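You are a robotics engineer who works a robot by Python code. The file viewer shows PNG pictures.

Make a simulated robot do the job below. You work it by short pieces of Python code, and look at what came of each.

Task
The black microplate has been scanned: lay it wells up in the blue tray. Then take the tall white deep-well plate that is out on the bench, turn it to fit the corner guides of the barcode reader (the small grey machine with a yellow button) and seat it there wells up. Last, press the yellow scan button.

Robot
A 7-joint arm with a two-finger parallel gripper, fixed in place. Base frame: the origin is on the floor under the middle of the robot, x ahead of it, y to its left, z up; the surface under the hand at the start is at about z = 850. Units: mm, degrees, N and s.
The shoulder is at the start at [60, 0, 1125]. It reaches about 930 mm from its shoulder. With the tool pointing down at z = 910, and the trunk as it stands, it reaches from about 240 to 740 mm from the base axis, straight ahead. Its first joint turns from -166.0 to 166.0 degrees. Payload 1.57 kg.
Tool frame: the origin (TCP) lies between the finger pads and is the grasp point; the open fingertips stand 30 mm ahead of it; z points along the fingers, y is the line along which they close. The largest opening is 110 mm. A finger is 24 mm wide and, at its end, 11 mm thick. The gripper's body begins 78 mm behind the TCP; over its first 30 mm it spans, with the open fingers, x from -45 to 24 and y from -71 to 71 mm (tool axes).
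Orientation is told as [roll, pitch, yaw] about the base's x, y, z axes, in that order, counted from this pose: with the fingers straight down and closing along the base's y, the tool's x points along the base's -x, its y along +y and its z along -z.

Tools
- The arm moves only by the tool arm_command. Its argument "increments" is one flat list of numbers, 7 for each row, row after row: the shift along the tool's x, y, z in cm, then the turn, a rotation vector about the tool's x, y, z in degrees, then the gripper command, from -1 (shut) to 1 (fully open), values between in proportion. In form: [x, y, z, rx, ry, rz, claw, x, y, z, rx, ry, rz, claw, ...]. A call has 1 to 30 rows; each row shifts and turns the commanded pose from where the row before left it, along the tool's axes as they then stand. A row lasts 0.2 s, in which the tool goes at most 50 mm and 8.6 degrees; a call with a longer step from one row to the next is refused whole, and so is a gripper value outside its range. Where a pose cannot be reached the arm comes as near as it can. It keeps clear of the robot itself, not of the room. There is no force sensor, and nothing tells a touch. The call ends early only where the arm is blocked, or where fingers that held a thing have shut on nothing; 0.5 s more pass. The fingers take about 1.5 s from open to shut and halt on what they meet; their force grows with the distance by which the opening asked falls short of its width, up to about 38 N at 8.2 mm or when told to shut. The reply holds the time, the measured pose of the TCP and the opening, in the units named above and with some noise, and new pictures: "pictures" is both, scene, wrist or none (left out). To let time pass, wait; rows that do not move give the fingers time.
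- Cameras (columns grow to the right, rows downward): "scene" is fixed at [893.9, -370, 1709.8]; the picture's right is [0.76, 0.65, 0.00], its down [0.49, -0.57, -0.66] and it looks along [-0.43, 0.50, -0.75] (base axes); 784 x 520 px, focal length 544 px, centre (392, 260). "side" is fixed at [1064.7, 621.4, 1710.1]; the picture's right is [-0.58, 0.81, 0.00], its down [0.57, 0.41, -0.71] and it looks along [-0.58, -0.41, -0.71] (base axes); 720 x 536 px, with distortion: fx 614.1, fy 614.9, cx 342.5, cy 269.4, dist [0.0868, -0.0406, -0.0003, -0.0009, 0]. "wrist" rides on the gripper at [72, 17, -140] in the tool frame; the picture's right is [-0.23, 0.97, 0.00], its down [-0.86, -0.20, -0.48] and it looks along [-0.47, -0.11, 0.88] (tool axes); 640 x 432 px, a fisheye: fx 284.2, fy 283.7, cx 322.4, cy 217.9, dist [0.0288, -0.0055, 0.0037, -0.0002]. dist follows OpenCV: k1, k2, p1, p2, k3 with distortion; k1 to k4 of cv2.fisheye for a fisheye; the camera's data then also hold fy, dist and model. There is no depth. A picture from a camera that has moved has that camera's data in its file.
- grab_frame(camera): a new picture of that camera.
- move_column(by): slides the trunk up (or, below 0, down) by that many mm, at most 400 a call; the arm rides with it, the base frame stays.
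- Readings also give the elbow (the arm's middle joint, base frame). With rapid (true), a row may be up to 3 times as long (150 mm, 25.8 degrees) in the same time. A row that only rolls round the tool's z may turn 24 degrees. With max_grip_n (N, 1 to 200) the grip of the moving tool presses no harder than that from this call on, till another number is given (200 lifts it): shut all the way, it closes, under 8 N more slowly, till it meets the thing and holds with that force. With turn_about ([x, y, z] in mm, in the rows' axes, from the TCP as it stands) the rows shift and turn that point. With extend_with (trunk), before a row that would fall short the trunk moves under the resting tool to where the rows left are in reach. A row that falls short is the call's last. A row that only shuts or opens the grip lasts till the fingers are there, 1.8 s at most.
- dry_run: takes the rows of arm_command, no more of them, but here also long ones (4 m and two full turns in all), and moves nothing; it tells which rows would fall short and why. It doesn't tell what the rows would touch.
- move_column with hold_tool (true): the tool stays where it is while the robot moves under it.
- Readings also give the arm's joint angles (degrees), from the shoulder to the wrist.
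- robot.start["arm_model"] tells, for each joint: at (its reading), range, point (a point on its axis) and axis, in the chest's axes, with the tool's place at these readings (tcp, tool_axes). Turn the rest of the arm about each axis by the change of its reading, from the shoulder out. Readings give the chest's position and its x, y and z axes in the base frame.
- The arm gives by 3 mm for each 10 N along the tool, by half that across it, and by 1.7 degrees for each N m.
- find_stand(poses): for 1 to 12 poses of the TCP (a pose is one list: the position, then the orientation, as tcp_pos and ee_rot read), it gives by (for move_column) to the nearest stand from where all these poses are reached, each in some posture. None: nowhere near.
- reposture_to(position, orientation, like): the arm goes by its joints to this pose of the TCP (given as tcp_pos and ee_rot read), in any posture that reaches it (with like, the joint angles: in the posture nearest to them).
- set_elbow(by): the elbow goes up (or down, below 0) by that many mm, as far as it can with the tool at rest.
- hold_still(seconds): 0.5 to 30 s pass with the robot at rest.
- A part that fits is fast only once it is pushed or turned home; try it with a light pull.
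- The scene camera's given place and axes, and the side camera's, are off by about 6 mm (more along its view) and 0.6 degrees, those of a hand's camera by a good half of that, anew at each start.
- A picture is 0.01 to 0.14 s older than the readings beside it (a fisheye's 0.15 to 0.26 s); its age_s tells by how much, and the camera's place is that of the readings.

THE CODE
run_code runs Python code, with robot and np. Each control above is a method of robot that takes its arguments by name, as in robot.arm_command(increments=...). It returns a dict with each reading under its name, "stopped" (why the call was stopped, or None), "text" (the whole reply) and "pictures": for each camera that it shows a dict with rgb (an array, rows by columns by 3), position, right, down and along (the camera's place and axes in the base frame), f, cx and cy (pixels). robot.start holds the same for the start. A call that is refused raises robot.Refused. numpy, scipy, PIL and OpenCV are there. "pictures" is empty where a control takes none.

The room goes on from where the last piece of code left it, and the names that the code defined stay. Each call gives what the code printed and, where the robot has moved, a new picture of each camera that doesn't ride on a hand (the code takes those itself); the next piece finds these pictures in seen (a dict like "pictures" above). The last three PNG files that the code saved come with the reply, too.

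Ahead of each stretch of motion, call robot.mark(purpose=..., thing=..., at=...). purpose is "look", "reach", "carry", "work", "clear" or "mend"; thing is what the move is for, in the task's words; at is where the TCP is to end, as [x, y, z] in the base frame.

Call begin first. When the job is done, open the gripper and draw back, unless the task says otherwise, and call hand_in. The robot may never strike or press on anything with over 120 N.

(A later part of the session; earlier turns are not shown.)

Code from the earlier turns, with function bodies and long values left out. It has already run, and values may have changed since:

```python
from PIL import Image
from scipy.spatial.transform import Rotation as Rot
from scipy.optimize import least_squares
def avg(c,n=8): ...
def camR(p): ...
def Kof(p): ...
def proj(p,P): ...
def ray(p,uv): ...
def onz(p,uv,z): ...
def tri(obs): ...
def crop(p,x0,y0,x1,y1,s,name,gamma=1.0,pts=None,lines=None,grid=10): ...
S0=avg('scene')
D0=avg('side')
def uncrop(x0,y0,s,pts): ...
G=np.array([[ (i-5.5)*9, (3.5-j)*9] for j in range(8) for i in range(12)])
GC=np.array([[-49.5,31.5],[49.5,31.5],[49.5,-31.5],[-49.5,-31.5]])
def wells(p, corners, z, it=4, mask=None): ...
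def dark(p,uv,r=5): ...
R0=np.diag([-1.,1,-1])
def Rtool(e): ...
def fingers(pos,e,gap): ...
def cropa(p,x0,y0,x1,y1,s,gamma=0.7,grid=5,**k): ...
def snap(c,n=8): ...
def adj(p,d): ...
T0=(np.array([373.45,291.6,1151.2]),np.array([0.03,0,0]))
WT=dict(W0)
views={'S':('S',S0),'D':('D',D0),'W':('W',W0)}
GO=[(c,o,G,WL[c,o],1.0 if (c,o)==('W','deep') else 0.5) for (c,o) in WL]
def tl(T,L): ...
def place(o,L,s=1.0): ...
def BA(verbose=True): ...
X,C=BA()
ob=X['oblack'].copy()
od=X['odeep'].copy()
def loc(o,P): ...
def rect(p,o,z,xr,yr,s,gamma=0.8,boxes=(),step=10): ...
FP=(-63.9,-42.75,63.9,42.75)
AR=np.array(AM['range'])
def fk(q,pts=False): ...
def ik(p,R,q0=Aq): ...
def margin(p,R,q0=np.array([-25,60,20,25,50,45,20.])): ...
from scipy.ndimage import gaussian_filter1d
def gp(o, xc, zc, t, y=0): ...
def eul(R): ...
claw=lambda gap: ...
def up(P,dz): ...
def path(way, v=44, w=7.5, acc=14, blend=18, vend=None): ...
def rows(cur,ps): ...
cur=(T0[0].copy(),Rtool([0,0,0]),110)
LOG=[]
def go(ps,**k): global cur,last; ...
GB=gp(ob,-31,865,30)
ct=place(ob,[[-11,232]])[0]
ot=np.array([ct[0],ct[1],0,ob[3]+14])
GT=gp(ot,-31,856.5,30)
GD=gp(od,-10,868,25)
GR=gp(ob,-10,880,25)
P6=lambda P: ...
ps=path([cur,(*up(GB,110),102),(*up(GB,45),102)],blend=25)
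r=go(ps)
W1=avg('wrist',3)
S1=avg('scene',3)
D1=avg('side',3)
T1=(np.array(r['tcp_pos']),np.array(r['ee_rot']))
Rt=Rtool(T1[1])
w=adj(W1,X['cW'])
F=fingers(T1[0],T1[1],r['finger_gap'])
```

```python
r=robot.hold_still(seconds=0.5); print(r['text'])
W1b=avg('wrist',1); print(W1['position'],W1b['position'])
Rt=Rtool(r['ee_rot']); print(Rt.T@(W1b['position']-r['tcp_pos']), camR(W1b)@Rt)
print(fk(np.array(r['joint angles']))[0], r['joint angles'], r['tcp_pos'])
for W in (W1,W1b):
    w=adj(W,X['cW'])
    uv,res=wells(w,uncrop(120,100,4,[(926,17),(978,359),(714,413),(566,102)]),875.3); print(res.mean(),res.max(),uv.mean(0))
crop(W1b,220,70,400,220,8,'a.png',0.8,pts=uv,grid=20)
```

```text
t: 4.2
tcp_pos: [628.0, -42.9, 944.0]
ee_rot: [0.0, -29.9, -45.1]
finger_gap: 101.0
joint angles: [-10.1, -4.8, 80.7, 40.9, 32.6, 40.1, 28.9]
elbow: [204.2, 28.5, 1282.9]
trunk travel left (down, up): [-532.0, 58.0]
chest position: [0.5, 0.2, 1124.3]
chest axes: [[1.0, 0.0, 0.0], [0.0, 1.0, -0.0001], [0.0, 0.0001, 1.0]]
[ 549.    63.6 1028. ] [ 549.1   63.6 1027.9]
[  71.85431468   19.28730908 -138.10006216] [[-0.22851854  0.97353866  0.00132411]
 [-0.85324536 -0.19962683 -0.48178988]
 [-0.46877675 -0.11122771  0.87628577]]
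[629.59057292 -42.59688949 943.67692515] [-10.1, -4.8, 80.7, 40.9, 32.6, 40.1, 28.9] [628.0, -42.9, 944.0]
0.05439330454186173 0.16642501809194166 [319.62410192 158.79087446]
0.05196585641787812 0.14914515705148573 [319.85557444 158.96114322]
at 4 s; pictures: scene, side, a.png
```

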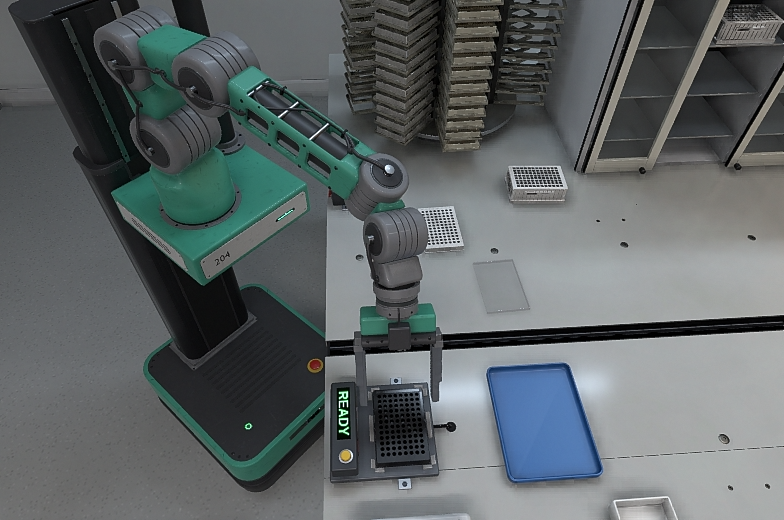

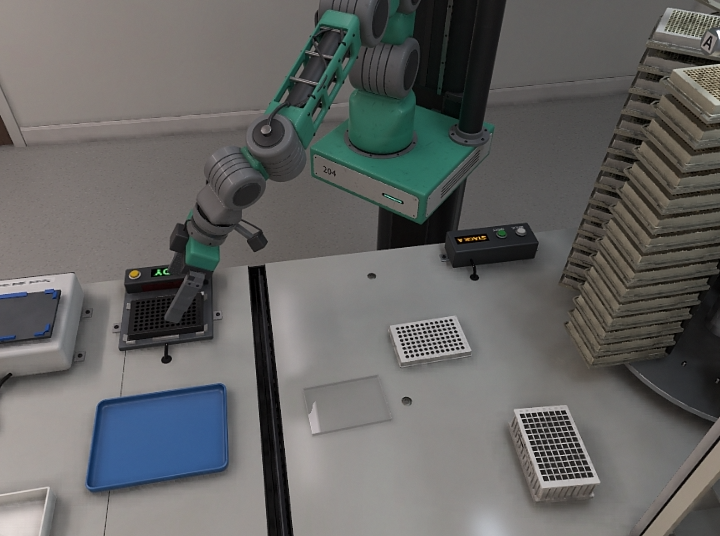

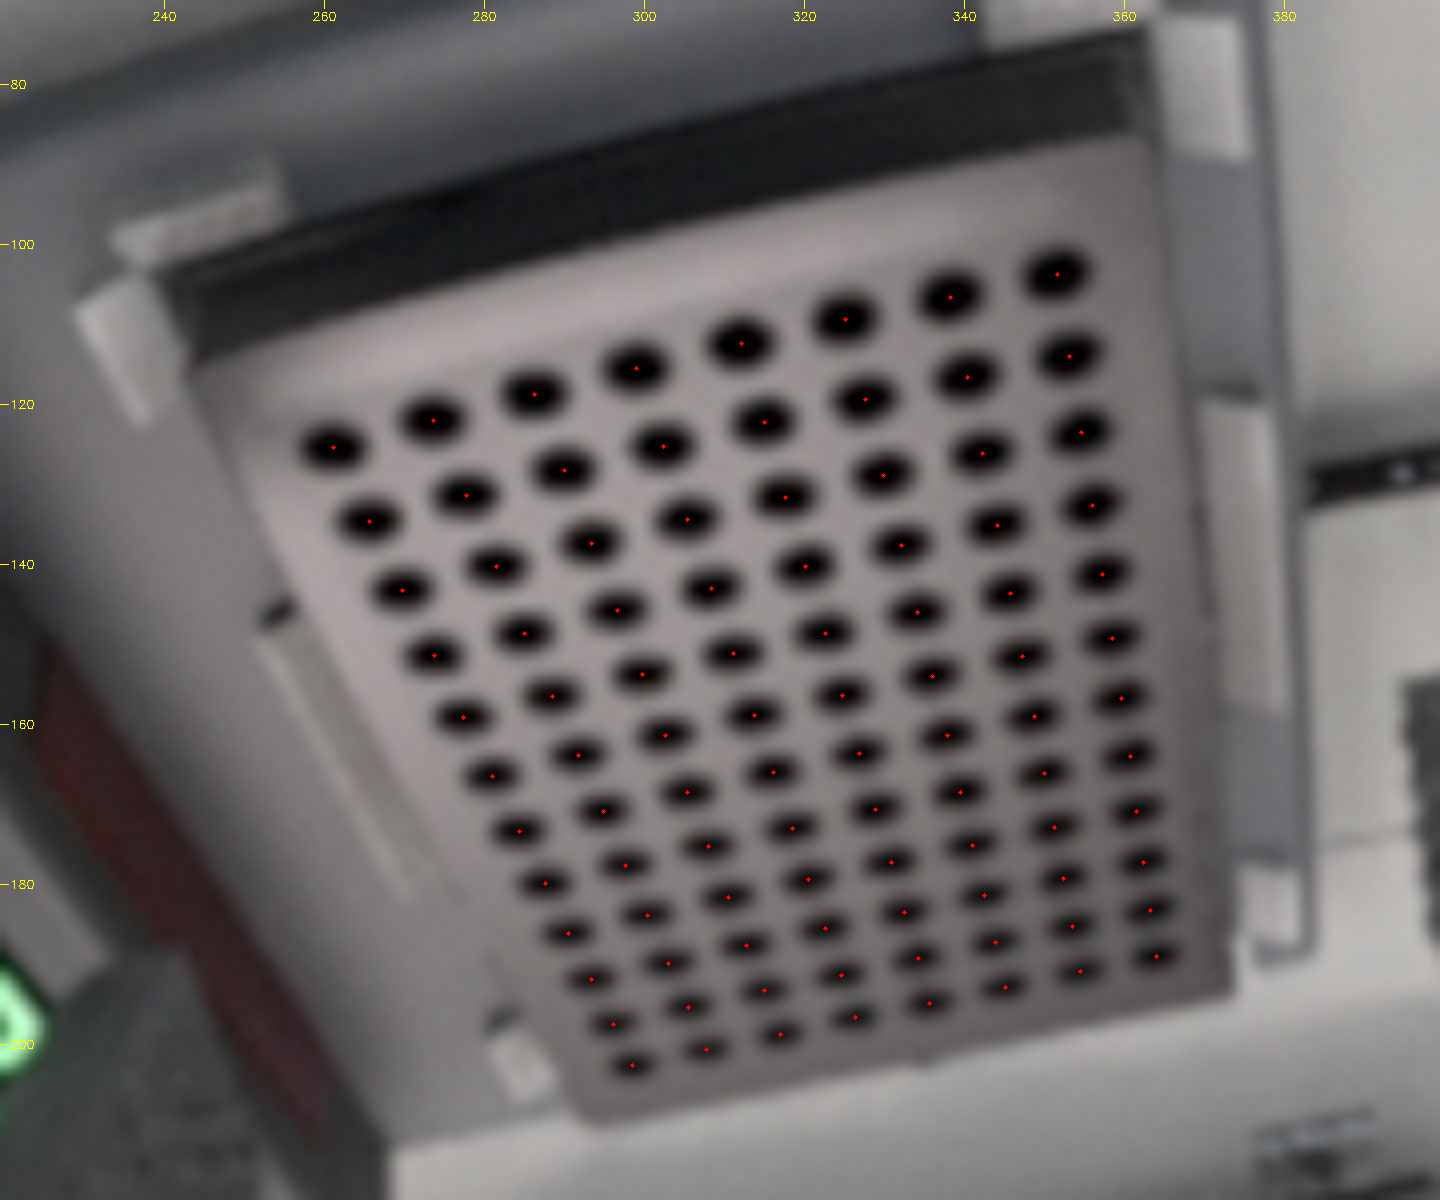

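```python
def wcam(W,T,base=None):
    b=WT if base is None else base
    R=Rtool(T[1]); q=dict(W); q['position']=T[0]+R@b['position']
    for k in['right','down','along']: q[k]=R@b[k]
    return q
def pnp(p,uv,o,L=G,level=False):
    def P(x):
        R=Rot.from_euler('xyz',[x[4],x[5],x[3]],degrees=True).as_matrix(); return np.c_[L,np.zeros(len(L))]@R.T+x[:3]
    s=least_squares(lambda x:np.r_[(proj(p,P(x))-uv).ravel(),(1e3 if level else 0)*x[4:]],np.r_[o[:4],0,0]); return s.x.round(2),s.fun.std().round(2)
T1=(np.array(r['tcp_pos']),np.array(r['ee_rot'])); uv1=uv
w1=adj(wcam(W1b,T1),X['cW'])
print('by tcp',pnp(w1,uv1,ob),pnp(w1,uv1,ob,level=True)); print('by cam',pnp(adj(W1b,X['cW']),uv1,ob)); print(ob)
views['W1']=('W',wcam(W1b,T1)); GO.append(('W1','black',G,uv1,0.4))
X,C=BA(False); print({k:v.round(2) for k,v in X.items()})
ob=X['oblack'].copy(); od=X['odeep'].copy()
Image.fromarray(np.vstack([np.hstack([rect(C[c],ob,z,(-80,80),(-60,60),5,boxes=[FP,(-22,-50,22,50)]) for c in ['S','W1']]) for z in (866,868)])).save('a.png')
```

```text
by tcp (array([654.47, -68.6 , 875.89, -44.91,   0.18,   0.27]), np.float64(0.04)) (array([654.72, -68.9 , 875.52, -44.93,   0.  ,   0.  ]), np.float64(0.09))
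by cam (array([656.63, -67.97, 873.46, -45.06,   0.11,   0.1 ]), np.float64(0.04))
[653.68991331 -67.85361495 875.33308116 -45.0678123 ]
{'cS': array([-1.87, -2.48, -2.11, -0.16, -0.18,  0.31]), 'cD': array([-2.44, -1.39,  3.7 , -0.13,  0.07, -0.16]), 'cW': array([ 0.99,  1.5 ,  0.81,  0.39, -0.12,  0.01]), 'vW': array([-0.35,  0.02, -0.4 ,  0.  ,  0.  ,  0.03]), 'vW1': array([ 0.03, -0.14, -0.16,  0.02,  0.02,  0.  ]), 'oblack': array([654.33, -68.59, 876.  , -45.03]), 'odeep': array([508.76, 595.38, 892.81,  41.58]), 'owhite': array([421.56, 341.67, 863.49, -43.05]), 'sblack': array([1., 1.]), 'sdeep': array([1., 1.]), 'swhite': array([1., 1.]), 'ph1': array([341.45, 167.25, 849.85]), 'ph2': array([546.89, 371.69, 850.22]), 'pt1': array([591.52,  -5.61, 854.35]), 'pt2': array([ 717.16, -131.8 ,  854.52]), 'pbtn': array([ 630.54, -169.63,  897.14]), 'fw': array([11.36, 29.59])}
at 4 s; pictures: a.png
```

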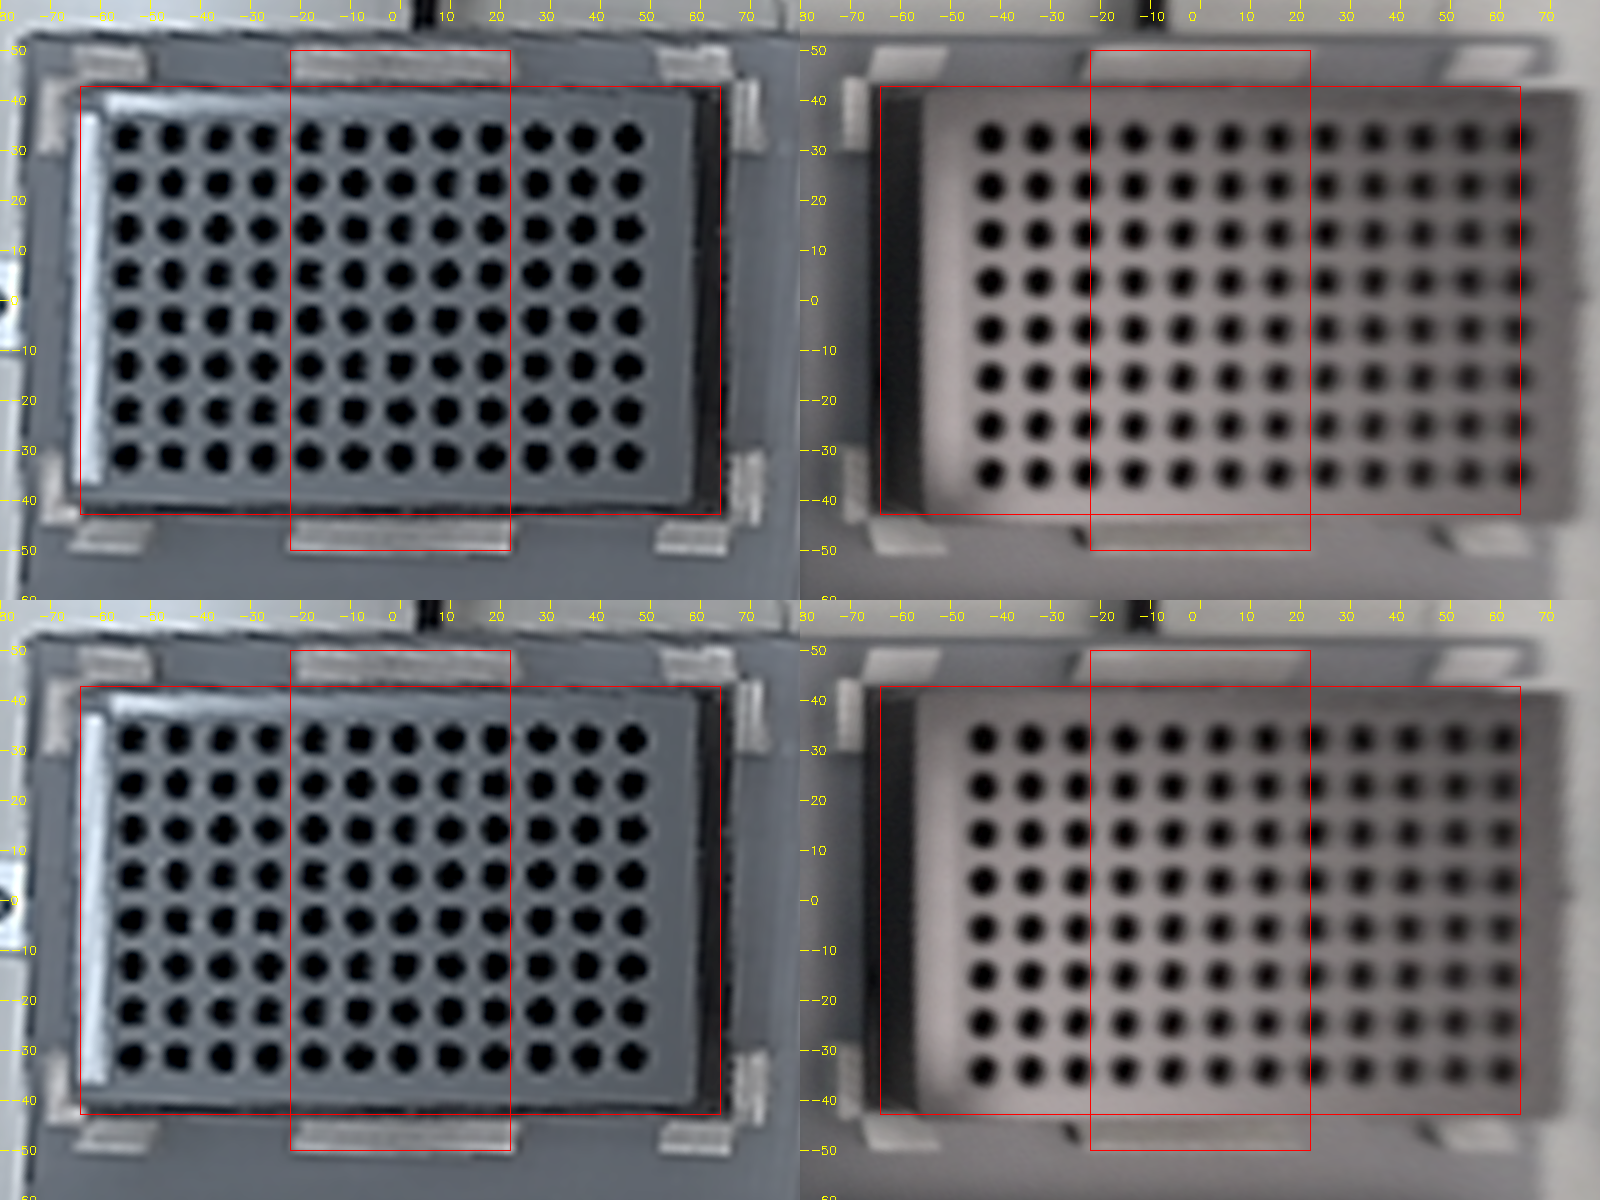

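```python
off=np.array(last['tcp_pos'])-cur[0]
GB=gp(ob,-32,865.5,30)
cm=lambda P,g,o=None:(P[0]-(off if o is None else o),P[1],g)
robot.mark(purpose='reach',thing='black microplate',at=[float(x) for x in GB[0]])
r=go(path([cur,cm(GB,102)],v=20,acc=8,vend=4))
print('to goal',np.array(r['tcp_pos'])-GB[0])
def look(n=2):
    T=(np.array(last['tcp_pos']),np.array(last['ee_rot']))
    return adj(avg('scene',n),X['cS']),adj(avg('side',n),X['cD']),adj(wcam(avg('wrist',n),T),X['cW']),T
s,d,w,T=look()
uv,res=wells(w,proj(w,place(ob,GC)),ob[2]); print(res.mean(),pnp(w,uv,ob))
crop(w,180,100,480,280,5,'a.png',0.7,grid=20)
Image.fromarray(np.hstack([cropa(s,335,360,455,480,7,grid=10),cropa(d,110,240,240,360,7,grid=10)])).save('b.png')
```

```text
t: 5.6
tcp_pos: [630.9, -41.4, 896.9]
ee_rot: [-0.2, -30.0, -45.0]
finger_gap: 101.0
joint angles: [-9.9, 0.1, 82.0, 39.9, 30.5, 35.7, 32.1]
elbow: [214.1, 27.9, 1264.2]
joints allow a turn about the tool's z of: [140.0, -210.0]
trunk travel left (down, up): [-532.0, 58.0]
chest position: [0.4, 0.2, 1124.3]
chest axes: [[1.0, 0.0, 0.0001], [0.0, 1.0, -0.0001], [-0.0001, 0.0001, 1.0]]
stopped None | cmd [629.1 -42.4 895.4] [  0.   -30.   -45.03] | err [1.8 1.  1.5]
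to goal [ 2.43668479  1.29367402 -0.58076211]
0.06342573128892297 (array([656.34, -67.53, 874.72, -44.98,   0.03,   0.02]), np.float64(0.05))
at 6 s; pictures: scene, side, a.png, b.png
```

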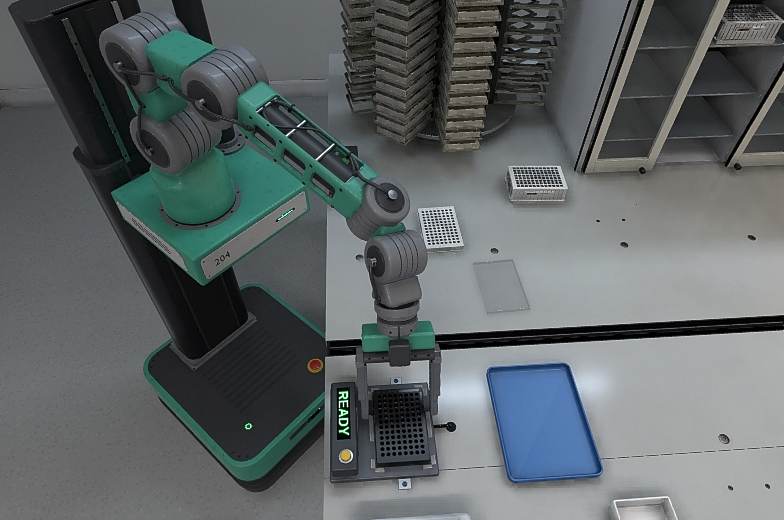

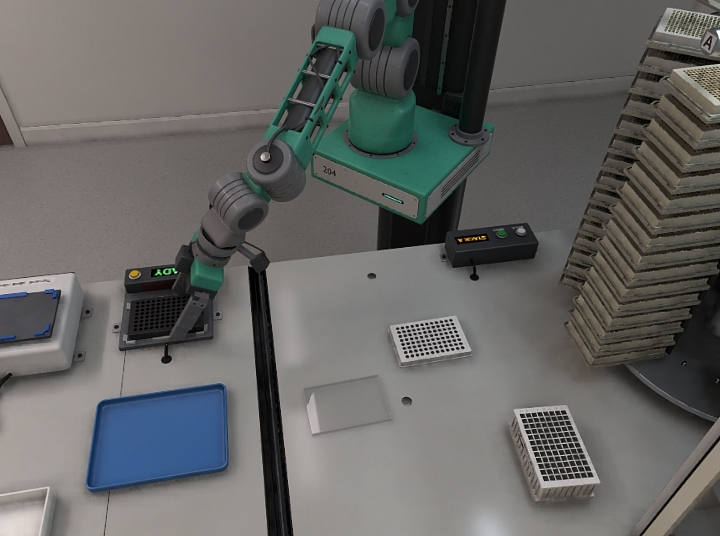

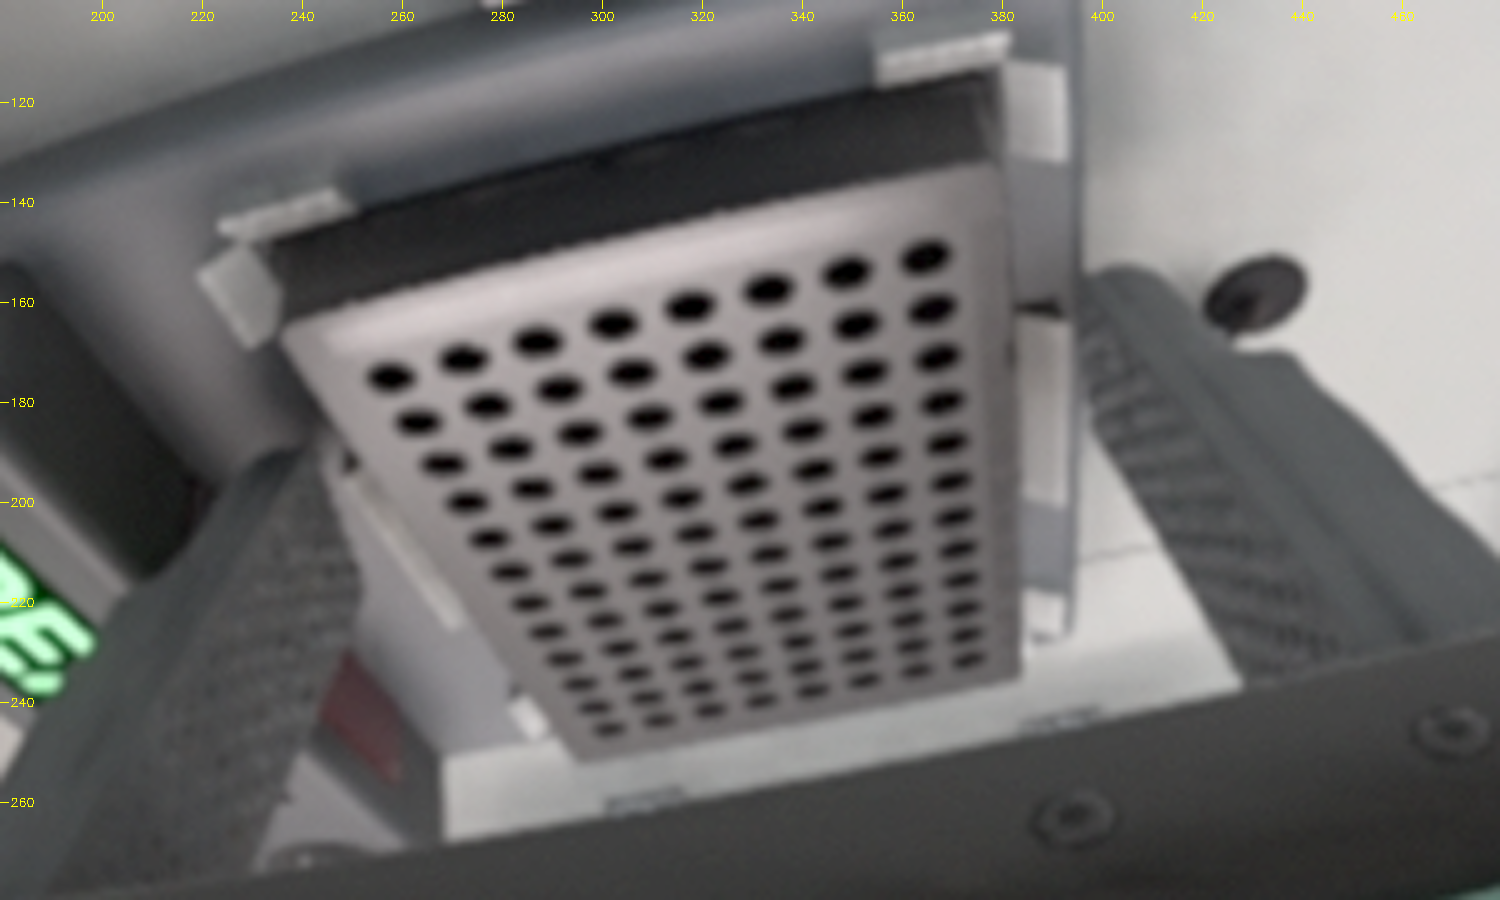

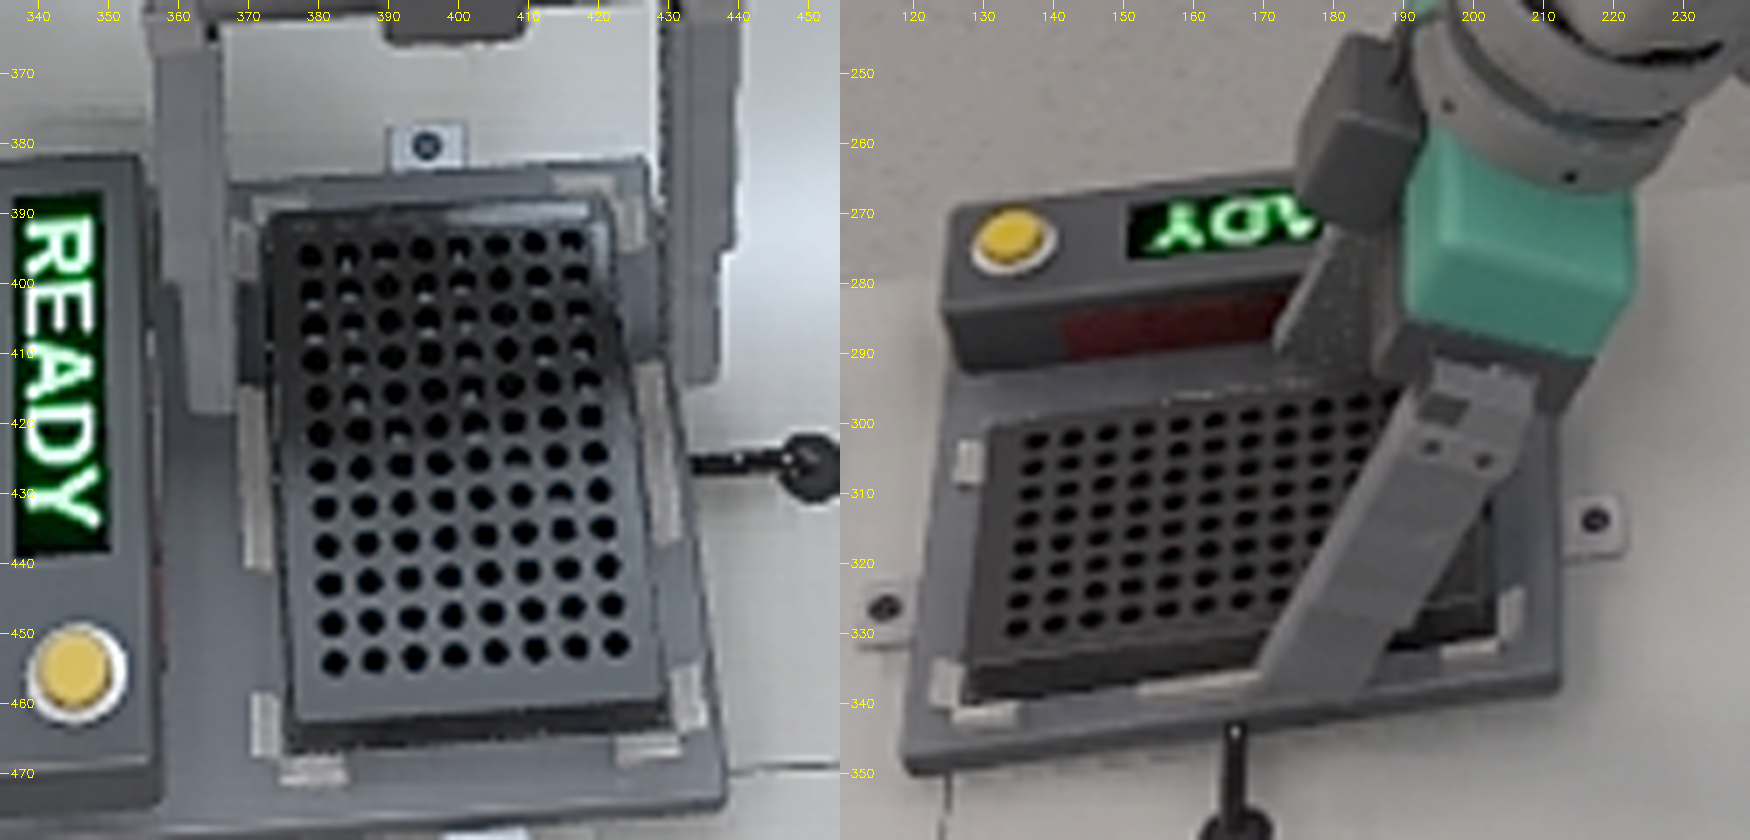

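```python
W2=avg('wrist',1); uv2=uv
print('by cam',pnp(adj(W2,X['cW']),uv2,ob), pnp(adj(W1b,X['cW']),uv1,ob))
r=go([(cur[0],cur[1],0)],max_grip_n=22)
s,d,w,T=look(); W3=avg('wrist',1)
uv3,res=wells(w,proj(adj(W3,X['cW']),place(pnp(adj(W2,X['cW']),uv2,ob)[0],GC)),ob[2]); print(res.mean(),pnp(adj(W3,X['cW']),uv3,ob))
crop(w,180,100,480,280,5,'a.png',0.7,grid=20)
```

```text
by cam (array([654.09, -69.15, 873.36, -45.1 ,   0.  ,  -0.08]), np.float64(0.05)) (array([656.49, -67.9 , 873.75, -45.15,   0.02,  -0.06]), np.float64(0.04))
t: 7.5
tcp_pos: [630.7, -41.2, 896.7]
ee_rot: [-0.3, -30.2, -45.0]
finger_gap: 82.6
joint angles: [-10.0, 0.1, 81.9, 40.0, 30.6, 35.7, 32.1]
elbow: [214.1, 27.9, 1264.2]
joints allow a turn about the tool's z of: [140.0, -210.0]
trunk travel left (down, up): [-532.0, 58.0]
chest position: [0.5, 0.2, 1124.3]
chest axes: [[1.0, 0.0, 0.0], [0.0, 1.0, -0.0001], [0.0, 0.0001, 1.0]]
stopped None | cmd [629.1 -42.4 895.4] [  0.   -30.   -45.03] | err [1.6 1.2 1.3]
0.10454434648405264 (array([653.65, -69.42, 874.72, -44.97,   0.13,   0.01]), np.float64(0.12))
at 8 s; pictures: scene, side, a.png
```

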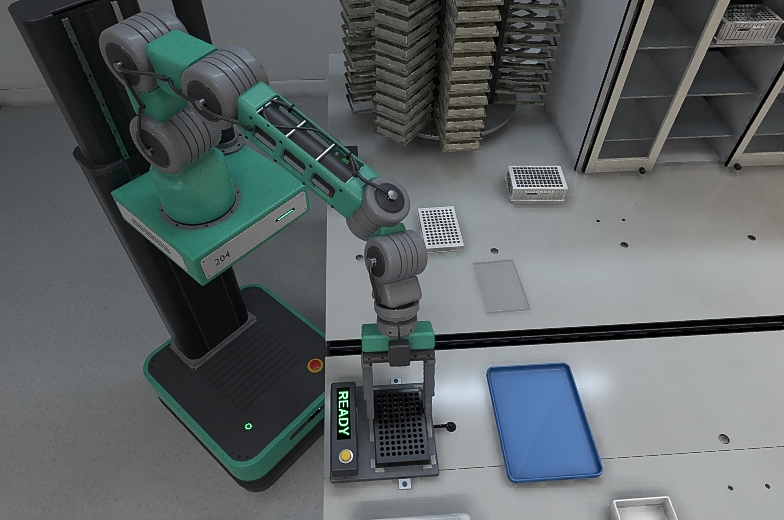

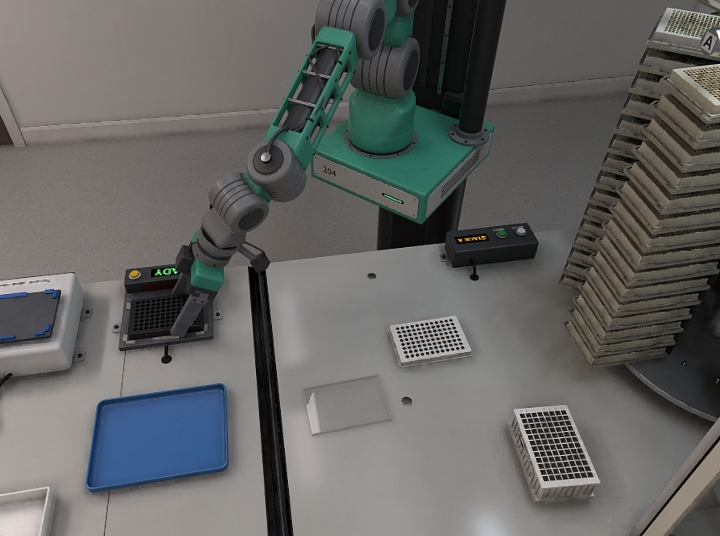

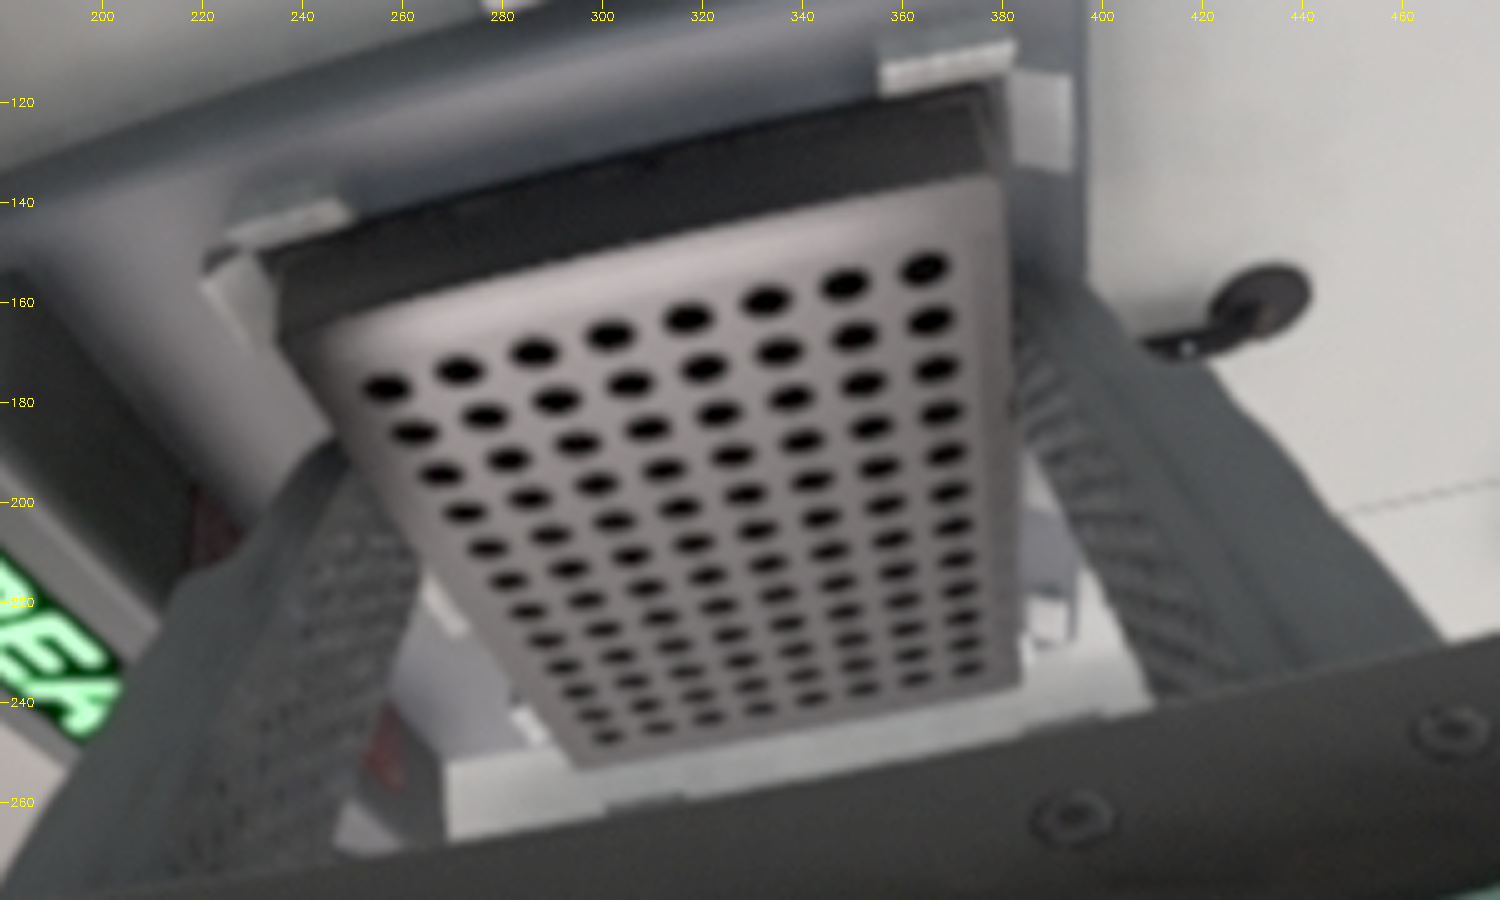

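```python
def moved(P,o1,o2,dz):
    Rz=Rot.from_euler('z',o2[3]-o1[3],degrees=True).as_matrix()
    a=np.r_[o1[:2],0]; b=np.r_[o2[:2],0]
    return (Rz@(P[0]-a)+b+[0,0,dz],Rz@P[1])
gB=cur
ct=place(ob,[[-10,233]])[0]; ot=np.array([ct[0],ct[1],0,ob[3]+14]); GT=moved(gB,ob,ot,-9.5)
ps=path([cur,(*up(gB,48),0),(*up(GT,56),0),(*up(GT,24),0)],v=36,acc=7,blend=11)
print(len(ps),[loc(ob,p[0]).round(0).tolist() for p in ps]); print(robot.dry_run(increments=rows(cur,ps))['text'])
robot.mark(purpose='carry',thing='black microplate',at=[float(x) for x in GT[0]])
r=go(ps)
s,d,w,T=look()
wt=adj(WT,X['cW'])
uv4,res=wells(w,uv3[[0,11,95,84]],890); print(res.mean(),(uv4-uv3).mean(0),pnp(w,uv4,[*ot[:2],890,ot[3]]), ot)
Image.fromarray(w['rgb']).resize((1280,864),Image.LANCZOS).save('a.png')
Image.fromarray(np.hstack([cropa(s,475,340,615,495,6,grid=10),cropa(d,78,355,238,510,6,grid=10)])).save('b.png')
Image.fromarray(np.hstack([rect(c,ob,866,(-90,90),(-75,75),5,boxes=[FP]) for c in (s,d)])).save('c.png')
```

```text
14 [[[-36.0, 1.0, 899.0]], [[-36.0, 1.0, 909.0]], [[-36.0, 1.0, 926.0]], [[-37.0, 8.0, 941.0]], [[-38.0, 36.0, 943.0]], [[-39.0, 70.0, 943.0]], [[-41.0, 105.0, 943.0]], [[-42.0, 139.0, 942.0]], [[-43.0, 174.0, 942.0]], [[-45.0, 203.0, 942.0]], [[-45.0, 221.0, 937.0]], [[-45.0, 225.0, 924.0]], [[-45.0, 225.0, 914.0]], [[-45.0, 225.0, 910.0]]]
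every row is in reach
t: 10.7
tcp_pos: [782.5, 124.1, 910.8]
ee_rot: [0.2, -29.9, -31.2]
finger_gap: 82.6
joint angles: [-20.9, 59.2, 30.6, 14.2, 37.6, 50.1, 17.5]
elbow: [333.0, 103.5, 1171.6]
joints allow a turn about the tool's z of: [160.0, -190.0]
trunk travel left (down, up): [-532.0, 58.0]
chest position: [-1.6, 0.7, 1127.3]
chest axes: [[1.0, 0.0, -0.0001], [0.0, 1.0, -0.0001], [0.0001, 0.0001, 1.0]]
stopped None | cmd [781.3 122.4 909.9] [  0.   -30.   -31.03] | err [1.2 1.7 0.9]
0.17240861601457433 [-0.00507879 -0.06191602] (array([813.13, 104.8 , 890.22, -30.84,   0.59,   0.32]), np.float64(0.23)) [812.12229153 103.13619211   0.         -31.03480291]
at 11 s; pictures: scene, side, a.png, b.png, c.png
```

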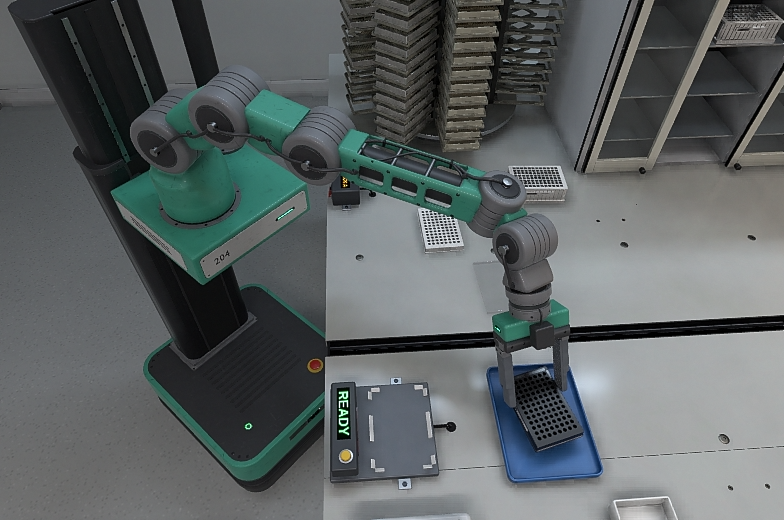

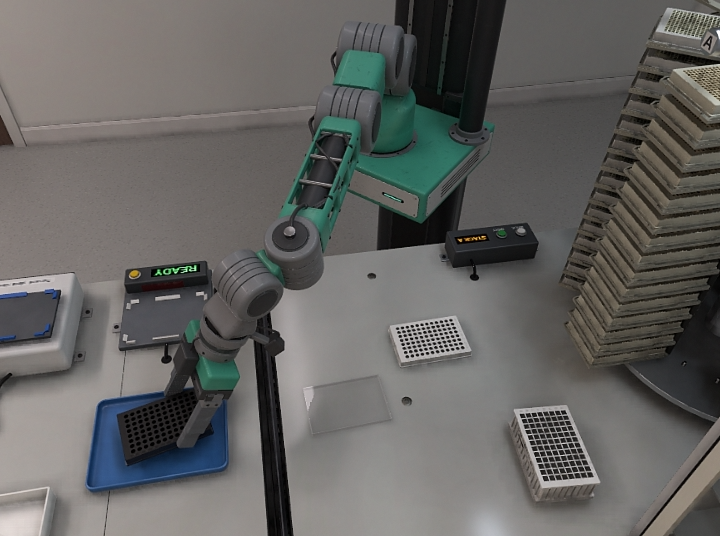

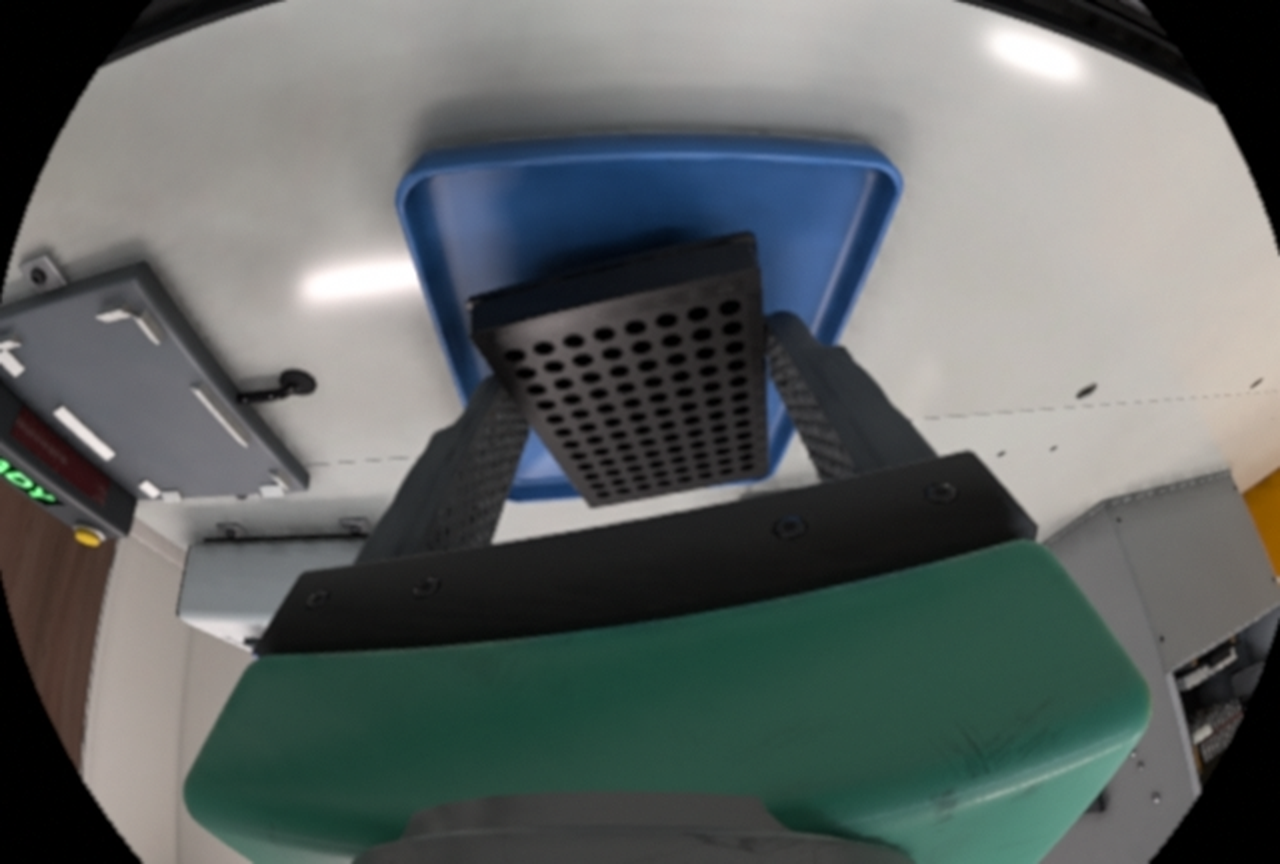

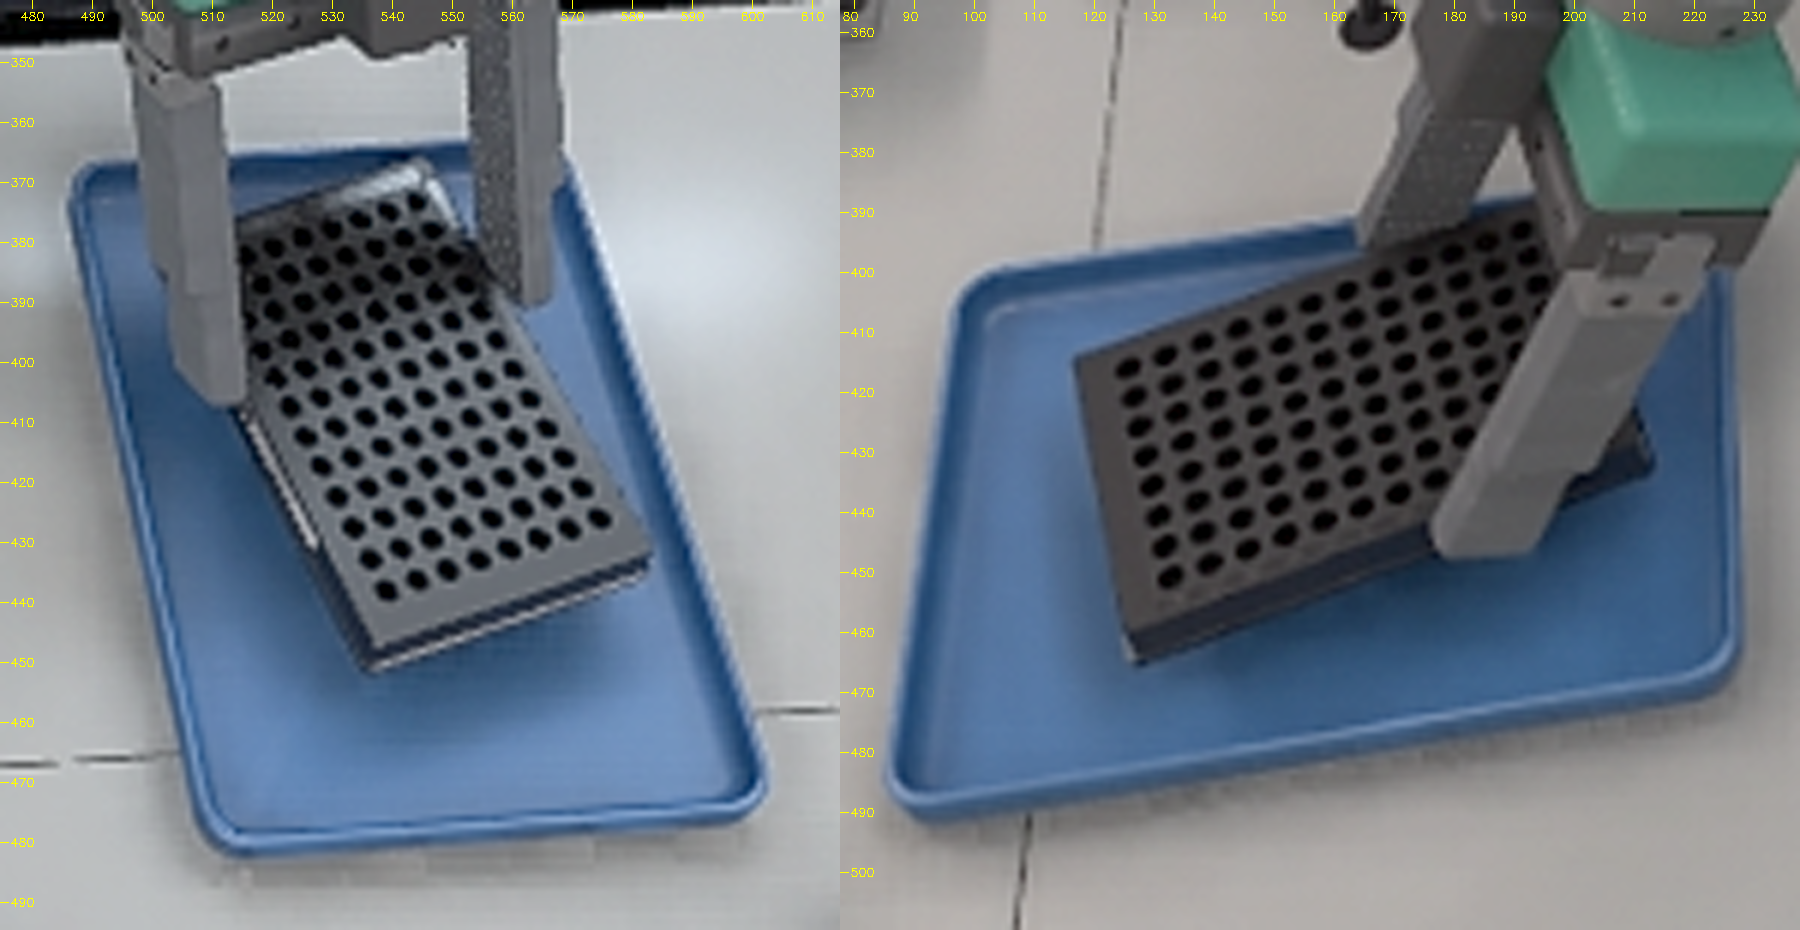

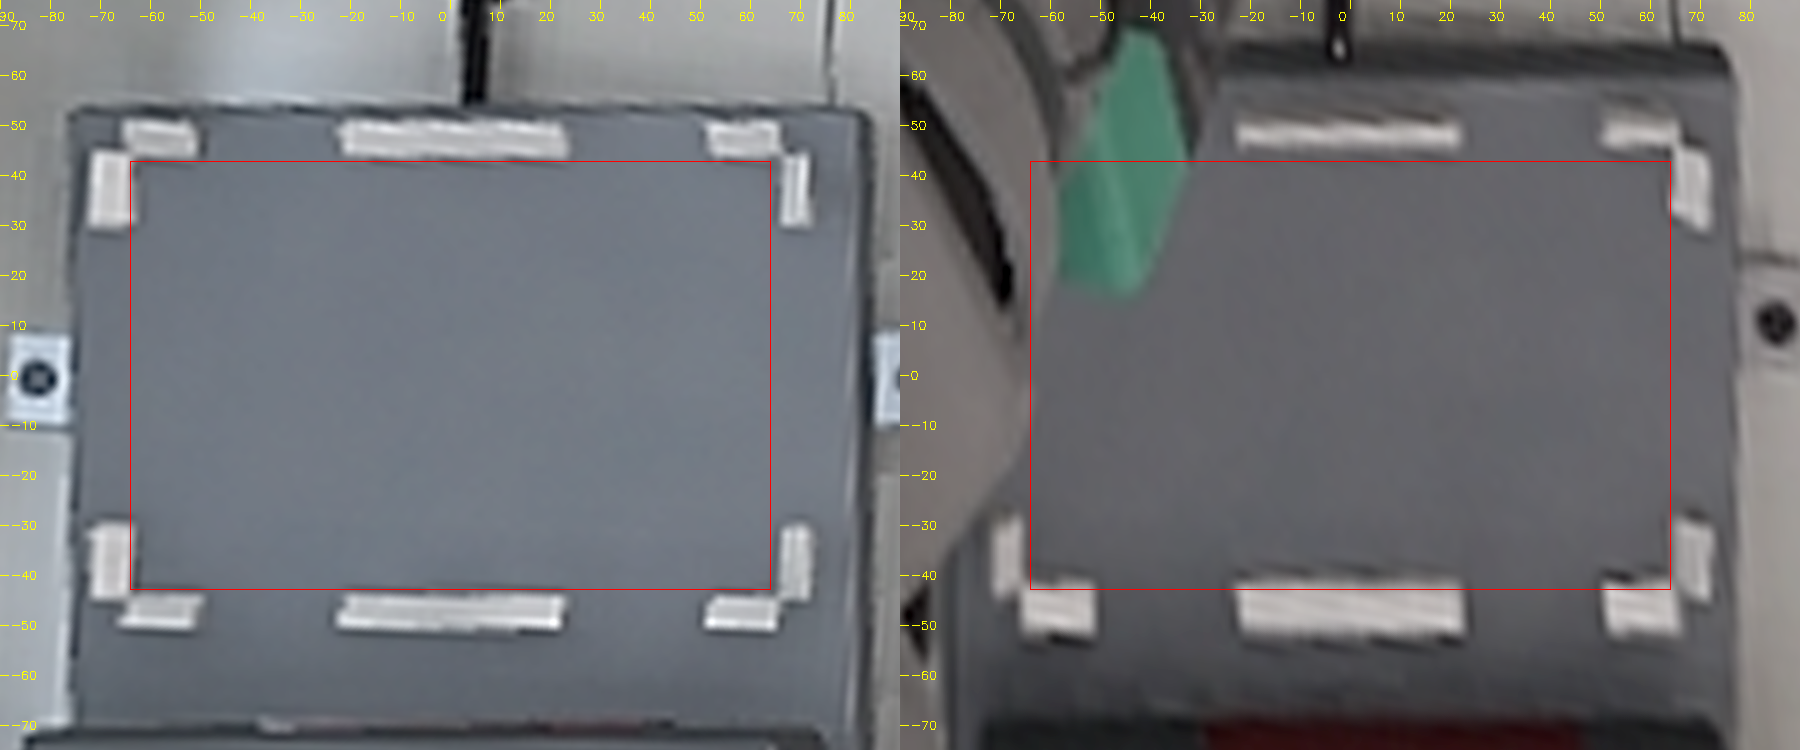

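```python
Se,De=s,d
def fit2(obs,o,level=False):
    def P(x,L):
        R=Rot.from_euler('xyz',[x[4],x[5],x[3]],degrees=True).as_matrix(); return np.c_[L,np.zeros(len(L))]@R.T+x[:3]
    f=lambda x:np.concatenate([(proj(p,P(x,L))-uv).ravel() for p,L,uv in obs]+[(1e3 if level else 0)*x[4:]])
    r=least_squares(f,np.r_[o[:4],0,0],loss='soft_l1',f_scale=0.2); return r.x.round(2),r.fun.std().round(2)
def meas(cs,o,mask):
    obs=[]
    for c in cs:
        uv,res=wells(c,proj(c,place(o,GC)),o[2],mask=mask); obs.append((c,G[mask],uv[mask]))
    return fit2(obs,o)
o=np.array([812.5,103.8,890.4,-31.]); m,e=meas([s,d],o,G[:,0]>-5); print(m,e,loc(ob,m[:3]))
print(loc(ob,place(m,[[-63.9,-42.75],[63.9,-42.75],[63.9,42.75],[-63.9,42.75],[-32,-58],[-32,58]])).round(0))
# bench height near the tray: holes seen by scene and wrist
for a,b in [((724,438.5),(543,195)),((450.5,426.5),(148.5,191))]:
    print(tri([(s,dark(s,a,8)),(w,dark(w,b,12))]))
print(tri([(C['S'],uncrop(320,365,8,[(1048,495)])[0]),(C['D'],uncrop(105,250,9,[(553,984)])[0])]))
# seam line on the bench: height where both cameras agree
for z in (849,850,851,852):
    out=[]
    for c in (C['S'],C['D']):
        im=rect(c,ob,z,(60,80),(65,150),10,gamma=1,step=1000).astype(float).mean((0,2)); k=np.clip(np.median(im)-im-4,0,None); out.append(60+(k*np.arange(200)).sum()/k.sum()/10)
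    print(z,np.round(out,2))
```

```text
[812.33 103.06 889.94 -30.92   0.44   0.2 ] 0.09 [[ -9.7993085  233.09311803 889.94      ]]
[[-61. 176. 890.]
 [ 63. 207. 890.]
 [ 42. 290. 890.]
 [-82. 259. 890.]
 [-27. 169. 890.]
 [-55. 282. 890.]]
(array([1067.02268503,  271.64495283,  849.0019464 ]), [0.3501849052700768, 0.3501849052699727])
(array([713.06284155, -10.04279453, 849.37135434]), [0.6359060833759879, 0.6359060833761263])
(array([714.55853612,  -8.63069371, 850.16161729]), [0.1471948248480549, 0.147194824847858])
849 [69.75 70.03]
850 [70.12 69.71]
851 [70.48 69.4 ]
852 [70.84 69.08]
at 11 s; pictures: none, as the robot has not moved
```

```python
robot.mark(purpose='carry',thing='black microplate',at=[float(x) for x in GT[0]])
r=go(path([cur,(*GT,0)],v=14,acc=6,vend=2.5))
s,d,w,T=look()
o=np.array([812.3,103.1,866.3,-31.]); m,e=meas([s,d],o,G[:,0]>-5); print(m,e,loc(ob,m[:3]))
uv5,res=wells(w,uv3[[0,11,95,84]],866); print(res.mean(),(uv5-uv4).mean(0))
crop(w,180,90,480,280,5,'a.png',0.7,grid=20)
```

```text
t: 12.0
tcp_pos: [780.8, 122.4, 888.1]
ee_rot: [0.0, -30.0, -31.1]
finger_gap: 82.6
joint angles: [-20.8, 61.1, 30.8, 14.0, 36.4, 48.4, 19.0]
elbow: [333.0, 103.9, 1161.0]
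joints allow a turn about the tool's z of: [150.0, -190.0]
trunk travel left (down, up): [-532.0, 58.0]
chest position: [-1.9, 0.6, 1127.4]
chest axes: [[1.0, 0.0, 0.0002], [0.0, 1.0, -0.0001], [-0.0002, 0.0001, 1.0]]
stopped None | cmd [781.3 122.4 885.9] [  0.   -30.   -31.03] | err [-0.5 -0.   2.2]
[812.15 102.7  867.93 -30.89   0.38   0.01] 0.09 [[ -9.67179737 232.71135775 867.93      ]]
0.16931671659835548 [0.0042939  0.03649793]
at 12 s; pictures: scene, side, a.png
```

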